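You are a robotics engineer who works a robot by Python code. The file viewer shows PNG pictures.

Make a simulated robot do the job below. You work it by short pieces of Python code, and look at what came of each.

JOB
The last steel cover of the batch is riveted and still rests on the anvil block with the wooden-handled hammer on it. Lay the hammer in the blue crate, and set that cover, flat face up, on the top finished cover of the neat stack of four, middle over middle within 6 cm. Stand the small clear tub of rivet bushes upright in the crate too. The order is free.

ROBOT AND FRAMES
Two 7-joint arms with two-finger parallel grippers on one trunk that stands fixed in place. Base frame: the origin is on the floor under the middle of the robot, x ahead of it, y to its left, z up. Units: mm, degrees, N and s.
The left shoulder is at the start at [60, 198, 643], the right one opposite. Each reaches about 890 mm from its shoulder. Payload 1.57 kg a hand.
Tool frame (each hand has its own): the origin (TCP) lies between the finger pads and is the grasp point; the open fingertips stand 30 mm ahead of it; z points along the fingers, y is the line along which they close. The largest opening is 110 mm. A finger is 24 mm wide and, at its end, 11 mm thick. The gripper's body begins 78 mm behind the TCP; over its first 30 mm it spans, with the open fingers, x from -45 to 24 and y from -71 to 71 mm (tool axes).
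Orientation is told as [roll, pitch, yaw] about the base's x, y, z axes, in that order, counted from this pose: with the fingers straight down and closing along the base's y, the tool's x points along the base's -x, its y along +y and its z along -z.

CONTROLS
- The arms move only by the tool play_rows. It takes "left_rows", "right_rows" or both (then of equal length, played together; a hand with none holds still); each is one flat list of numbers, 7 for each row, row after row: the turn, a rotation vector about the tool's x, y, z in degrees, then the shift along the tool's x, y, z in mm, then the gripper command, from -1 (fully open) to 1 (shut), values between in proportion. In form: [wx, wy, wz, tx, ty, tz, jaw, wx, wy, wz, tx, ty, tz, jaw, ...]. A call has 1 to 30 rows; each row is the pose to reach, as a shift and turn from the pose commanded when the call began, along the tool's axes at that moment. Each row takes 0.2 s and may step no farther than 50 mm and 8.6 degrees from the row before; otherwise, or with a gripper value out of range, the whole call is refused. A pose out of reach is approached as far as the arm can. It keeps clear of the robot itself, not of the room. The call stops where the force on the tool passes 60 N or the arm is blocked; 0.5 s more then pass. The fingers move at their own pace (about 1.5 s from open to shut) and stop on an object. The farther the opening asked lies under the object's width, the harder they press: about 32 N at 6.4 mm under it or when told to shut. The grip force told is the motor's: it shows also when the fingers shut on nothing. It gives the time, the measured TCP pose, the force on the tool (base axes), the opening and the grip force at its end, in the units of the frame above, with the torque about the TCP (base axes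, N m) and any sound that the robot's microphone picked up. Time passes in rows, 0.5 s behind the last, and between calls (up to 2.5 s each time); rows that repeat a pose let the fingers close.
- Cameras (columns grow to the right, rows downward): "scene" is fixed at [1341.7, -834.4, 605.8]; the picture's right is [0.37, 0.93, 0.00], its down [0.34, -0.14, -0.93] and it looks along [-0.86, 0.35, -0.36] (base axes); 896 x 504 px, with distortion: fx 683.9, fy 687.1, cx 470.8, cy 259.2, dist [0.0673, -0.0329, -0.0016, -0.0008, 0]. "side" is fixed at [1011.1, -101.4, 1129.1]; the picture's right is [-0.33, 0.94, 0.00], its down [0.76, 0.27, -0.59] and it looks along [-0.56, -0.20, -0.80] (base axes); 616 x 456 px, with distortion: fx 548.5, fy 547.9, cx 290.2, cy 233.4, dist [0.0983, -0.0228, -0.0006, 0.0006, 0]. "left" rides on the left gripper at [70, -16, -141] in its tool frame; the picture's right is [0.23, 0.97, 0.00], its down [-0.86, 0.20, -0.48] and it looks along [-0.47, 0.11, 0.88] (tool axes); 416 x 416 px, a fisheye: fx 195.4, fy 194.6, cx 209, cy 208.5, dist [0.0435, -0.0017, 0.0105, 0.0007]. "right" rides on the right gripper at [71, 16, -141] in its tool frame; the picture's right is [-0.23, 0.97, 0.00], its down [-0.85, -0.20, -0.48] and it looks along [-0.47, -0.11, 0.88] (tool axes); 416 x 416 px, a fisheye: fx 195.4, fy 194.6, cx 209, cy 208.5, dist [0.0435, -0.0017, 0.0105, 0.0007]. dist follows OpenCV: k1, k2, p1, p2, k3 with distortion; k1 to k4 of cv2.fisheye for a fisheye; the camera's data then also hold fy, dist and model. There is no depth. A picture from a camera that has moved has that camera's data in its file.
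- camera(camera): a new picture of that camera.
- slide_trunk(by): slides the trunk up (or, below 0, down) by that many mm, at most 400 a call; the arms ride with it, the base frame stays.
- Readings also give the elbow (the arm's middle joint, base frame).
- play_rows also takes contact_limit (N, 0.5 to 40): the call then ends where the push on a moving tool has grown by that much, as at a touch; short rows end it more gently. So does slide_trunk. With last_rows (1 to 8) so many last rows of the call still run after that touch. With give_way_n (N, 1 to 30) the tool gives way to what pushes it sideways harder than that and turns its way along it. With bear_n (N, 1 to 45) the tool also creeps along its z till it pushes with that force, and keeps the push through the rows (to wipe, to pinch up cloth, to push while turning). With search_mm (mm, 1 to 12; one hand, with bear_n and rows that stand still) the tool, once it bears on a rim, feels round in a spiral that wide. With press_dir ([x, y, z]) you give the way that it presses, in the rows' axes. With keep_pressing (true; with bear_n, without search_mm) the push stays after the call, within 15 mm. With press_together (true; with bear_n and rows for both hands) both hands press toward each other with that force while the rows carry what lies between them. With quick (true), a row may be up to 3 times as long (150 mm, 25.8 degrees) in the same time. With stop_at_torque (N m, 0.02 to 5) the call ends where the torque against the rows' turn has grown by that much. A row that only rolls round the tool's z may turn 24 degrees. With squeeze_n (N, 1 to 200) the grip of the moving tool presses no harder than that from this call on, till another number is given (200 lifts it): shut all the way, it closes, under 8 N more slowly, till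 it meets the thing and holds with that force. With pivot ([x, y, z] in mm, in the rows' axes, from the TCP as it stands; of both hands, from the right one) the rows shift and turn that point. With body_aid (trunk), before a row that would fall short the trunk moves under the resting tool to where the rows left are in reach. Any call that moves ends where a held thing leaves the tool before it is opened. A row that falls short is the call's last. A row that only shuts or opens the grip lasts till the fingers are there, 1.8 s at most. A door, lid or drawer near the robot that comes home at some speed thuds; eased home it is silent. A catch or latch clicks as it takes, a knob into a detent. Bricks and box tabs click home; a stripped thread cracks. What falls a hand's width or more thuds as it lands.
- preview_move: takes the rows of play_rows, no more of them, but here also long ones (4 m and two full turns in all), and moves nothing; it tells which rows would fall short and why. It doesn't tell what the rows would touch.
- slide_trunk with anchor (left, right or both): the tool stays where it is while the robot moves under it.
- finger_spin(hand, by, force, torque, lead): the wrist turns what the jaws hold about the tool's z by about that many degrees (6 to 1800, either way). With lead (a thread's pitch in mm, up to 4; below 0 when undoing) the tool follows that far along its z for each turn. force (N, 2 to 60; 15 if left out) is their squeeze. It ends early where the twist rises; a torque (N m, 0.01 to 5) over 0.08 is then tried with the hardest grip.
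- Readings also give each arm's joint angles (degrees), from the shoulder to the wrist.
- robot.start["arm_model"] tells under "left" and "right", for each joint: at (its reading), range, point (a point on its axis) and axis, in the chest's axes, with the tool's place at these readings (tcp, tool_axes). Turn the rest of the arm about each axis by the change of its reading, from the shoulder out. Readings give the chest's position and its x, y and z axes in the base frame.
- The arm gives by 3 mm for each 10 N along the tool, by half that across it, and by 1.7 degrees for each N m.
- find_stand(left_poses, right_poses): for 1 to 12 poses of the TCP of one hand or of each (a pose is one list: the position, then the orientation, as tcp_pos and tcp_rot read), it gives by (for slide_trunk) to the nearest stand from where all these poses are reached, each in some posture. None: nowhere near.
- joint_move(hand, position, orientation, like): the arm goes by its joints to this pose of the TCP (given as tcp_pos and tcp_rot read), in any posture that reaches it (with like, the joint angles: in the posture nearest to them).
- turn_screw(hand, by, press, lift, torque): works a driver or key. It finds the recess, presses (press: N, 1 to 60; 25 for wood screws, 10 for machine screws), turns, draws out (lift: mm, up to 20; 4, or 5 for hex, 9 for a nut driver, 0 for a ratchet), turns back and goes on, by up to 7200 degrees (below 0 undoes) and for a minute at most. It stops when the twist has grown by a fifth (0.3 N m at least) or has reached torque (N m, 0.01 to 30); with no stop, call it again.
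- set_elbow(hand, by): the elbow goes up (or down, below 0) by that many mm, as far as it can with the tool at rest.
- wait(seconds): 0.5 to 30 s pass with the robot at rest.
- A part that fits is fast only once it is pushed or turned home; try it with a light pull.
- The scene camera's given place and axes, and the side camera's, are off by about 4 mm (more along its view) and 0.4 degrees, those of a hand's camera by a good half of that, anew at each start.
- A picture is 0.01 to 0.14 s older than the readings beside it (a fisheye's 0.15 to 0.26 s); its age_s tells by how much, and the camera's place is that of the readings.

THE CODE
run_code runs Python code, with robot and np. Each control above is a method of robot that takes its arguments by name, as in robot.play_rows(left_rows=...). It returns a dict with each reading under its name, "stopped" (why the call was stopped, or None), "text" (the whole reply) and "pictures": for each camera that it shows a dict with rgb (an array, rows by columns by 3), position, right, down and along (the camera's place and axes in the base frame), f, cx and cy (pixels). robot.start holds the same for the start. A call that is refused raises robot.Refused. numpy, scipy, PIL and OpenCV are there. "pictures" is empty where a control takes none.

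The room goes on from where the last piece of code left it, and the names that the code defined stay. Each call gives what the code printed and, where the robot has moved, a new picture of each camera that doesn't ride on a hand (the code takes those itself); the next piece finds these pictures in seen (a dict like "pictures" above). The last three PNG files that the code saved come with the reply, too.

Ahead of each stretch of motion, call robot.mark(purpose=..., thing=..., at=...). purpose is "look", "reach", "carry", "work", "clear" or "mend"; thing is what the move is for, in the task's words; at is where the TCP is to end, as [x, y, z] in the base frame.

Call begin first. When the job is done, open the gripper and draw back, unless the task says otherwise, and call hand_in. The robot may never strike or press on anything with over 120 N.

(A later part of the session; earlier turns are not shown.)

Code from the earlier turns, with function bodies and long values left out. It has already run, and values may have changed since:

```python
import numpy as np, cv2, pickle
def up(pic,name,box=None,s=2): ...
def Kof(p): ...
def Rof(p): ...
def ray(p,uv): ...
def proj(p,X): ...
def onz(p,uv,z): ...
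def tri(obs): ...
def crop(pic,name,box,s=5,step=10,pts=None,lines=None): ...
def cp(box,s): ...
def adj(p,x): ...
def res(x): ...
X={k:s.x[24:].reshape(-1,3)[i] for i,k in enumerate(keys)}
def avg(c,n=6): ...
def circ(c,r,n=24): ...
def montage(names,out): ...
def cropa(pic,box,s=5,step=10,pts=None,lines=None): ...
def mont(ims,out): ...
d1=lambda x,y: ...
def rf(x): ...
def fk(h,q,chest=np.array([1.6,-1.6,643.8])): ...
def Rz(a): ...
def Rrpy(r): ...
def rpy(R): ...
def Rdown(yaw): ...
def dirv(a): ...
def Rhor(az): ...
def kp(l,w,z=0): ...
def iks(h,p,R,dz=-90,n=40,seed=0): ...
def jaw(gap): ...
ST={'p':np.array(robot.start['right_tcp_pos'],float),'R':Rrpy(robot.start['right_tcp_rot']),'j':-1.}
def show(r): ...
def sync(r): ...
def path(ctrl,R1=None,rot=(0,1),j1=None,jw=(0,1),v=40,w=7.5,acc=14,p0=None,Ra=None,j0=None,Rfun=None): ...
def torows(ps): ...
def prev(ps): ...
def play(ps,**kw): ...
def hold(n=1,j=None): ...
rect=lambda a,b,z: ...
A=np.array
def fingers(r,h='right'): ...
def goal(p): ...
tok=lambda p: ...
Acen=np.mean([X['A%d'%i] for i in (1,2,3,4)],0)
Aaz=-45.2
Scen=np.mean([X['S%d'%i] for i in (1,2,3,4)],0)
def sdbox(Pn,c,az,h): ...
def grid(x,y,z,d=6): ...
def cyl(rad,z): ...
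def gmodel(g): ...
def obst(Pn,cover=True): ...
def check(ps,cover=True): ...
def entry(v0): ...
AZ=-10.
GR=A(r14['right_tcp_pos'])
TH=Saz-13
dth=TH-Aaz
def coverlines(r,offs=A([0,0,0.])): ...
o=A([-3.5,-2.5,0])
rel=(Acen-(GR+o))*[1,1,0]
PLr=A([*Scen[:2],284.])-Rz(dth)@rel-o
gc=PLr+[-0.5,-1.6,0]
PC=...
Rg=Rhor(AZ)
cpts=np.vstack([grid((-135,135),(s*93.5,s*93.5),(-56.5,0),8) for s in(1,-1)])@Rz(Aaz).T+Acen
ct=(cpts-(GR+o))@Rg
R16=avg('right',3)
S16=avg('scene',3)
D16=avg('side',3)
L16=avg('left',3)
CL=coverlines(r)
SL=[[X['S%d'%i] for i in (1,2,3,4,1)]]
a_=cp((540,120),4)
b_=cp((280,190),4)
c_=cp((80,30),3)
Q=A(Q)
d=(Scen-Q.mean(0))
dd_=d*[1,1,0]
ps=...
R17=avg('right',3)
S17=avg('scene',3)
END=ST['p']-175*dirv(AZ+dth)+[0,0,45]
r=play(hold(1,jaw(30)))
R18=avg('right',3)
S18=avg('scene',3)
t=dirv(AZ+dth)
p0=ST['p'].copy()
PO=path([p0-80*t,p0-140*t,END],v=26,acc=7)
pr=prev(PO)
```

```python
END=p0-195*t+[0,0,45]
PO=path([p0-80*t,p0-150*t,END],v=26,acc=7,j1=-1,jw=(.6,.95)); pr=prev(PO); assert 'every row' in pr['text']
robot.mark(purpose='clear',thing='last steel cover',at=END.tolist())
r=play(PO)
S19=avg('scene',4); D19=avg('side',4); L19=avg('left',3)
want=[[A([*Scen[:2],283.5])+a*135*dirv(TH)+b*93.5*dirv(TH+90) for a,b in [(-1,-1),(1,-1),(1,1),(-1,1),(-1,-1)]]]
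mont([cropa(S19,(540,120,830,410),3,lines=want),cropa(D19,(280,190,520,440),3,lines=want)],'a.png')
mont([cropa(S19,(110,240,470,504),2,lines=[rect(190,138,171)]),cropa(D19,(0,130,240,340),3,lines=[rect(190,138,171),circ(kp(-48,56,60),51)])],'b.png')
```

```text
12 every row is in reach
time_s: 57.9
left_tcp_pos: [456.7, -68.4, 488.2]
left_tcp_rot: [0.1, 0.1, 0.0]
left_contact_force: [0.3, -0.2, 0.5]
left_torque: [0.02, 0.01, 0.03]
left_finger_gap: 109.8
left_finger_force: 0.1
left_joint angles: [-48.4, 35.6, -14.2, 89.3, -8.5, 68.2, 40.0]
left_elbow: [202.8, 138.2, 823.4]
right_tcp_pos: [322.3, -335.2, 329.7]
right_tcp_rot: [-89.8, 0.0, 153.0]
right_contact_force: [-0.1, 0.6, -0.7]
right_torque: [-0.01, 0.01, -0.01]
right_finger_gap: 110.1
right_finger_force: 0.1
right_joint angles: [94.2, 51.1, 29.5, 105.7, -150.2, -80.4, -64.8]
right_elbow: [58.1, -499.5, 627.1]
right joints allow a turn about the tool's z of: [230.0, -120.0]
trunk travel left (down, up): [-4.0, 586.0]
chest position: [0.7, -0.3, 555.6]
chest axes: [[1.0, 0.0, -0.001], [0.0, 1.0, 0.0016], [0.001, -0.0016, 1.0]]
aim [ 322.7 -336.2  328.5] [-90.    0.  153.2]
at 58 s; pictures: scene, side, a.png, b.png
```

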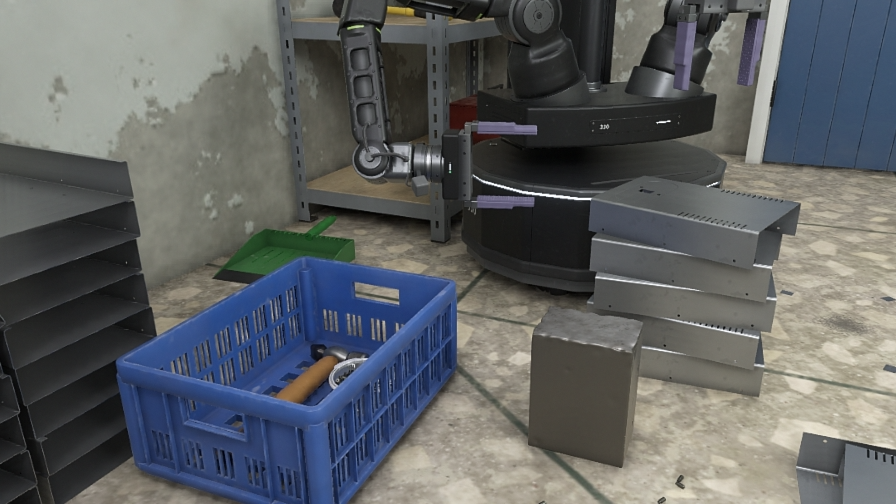

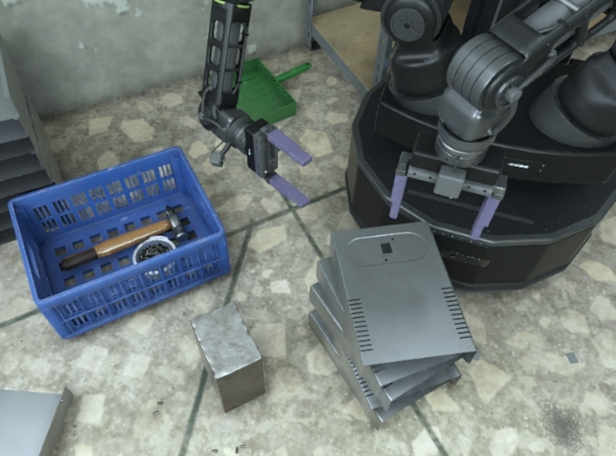

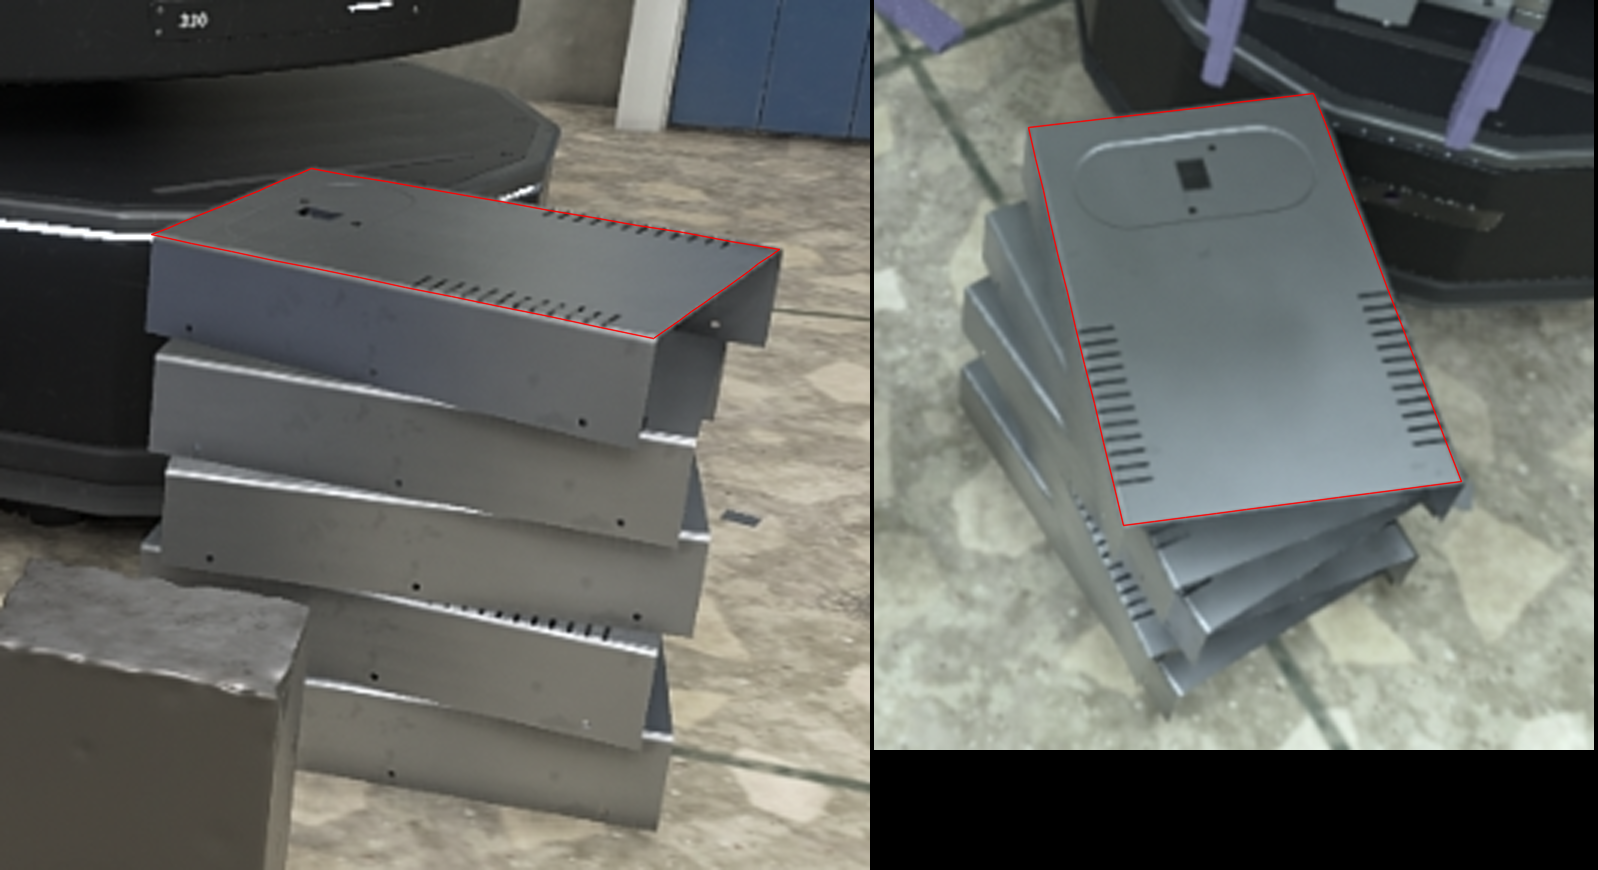

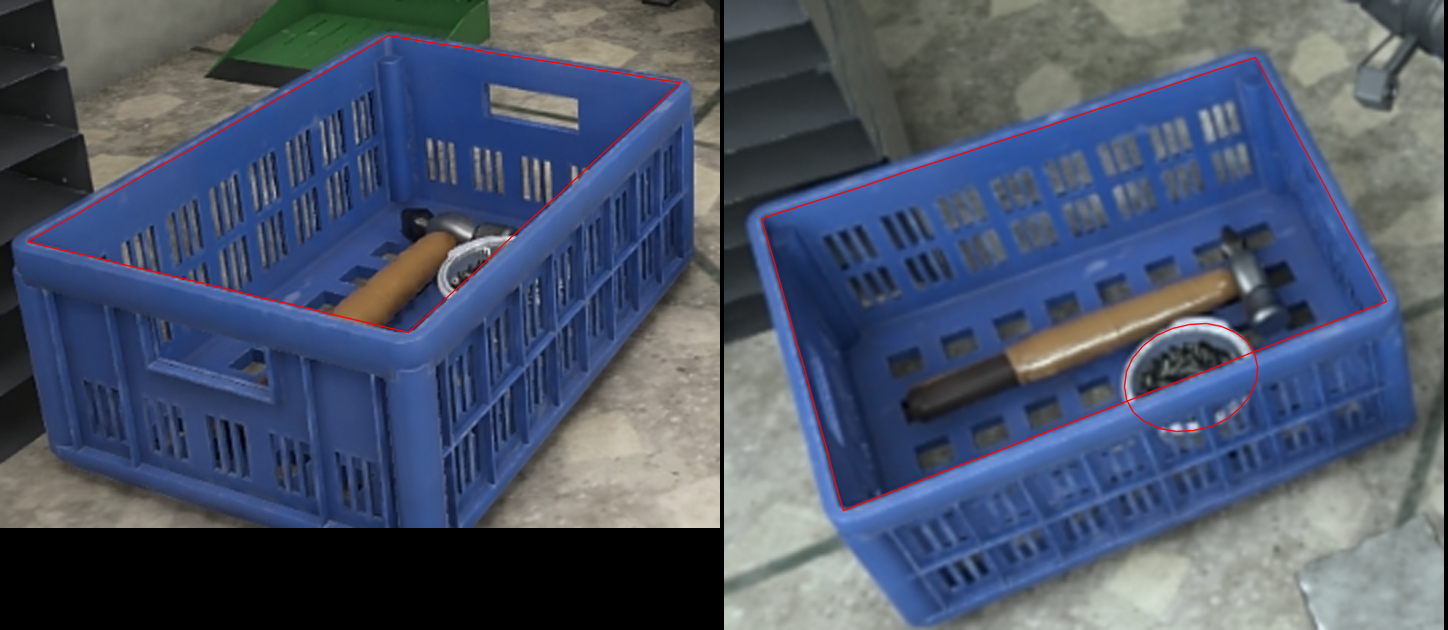

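Request:
hand_in()

```text
Handed in.
```

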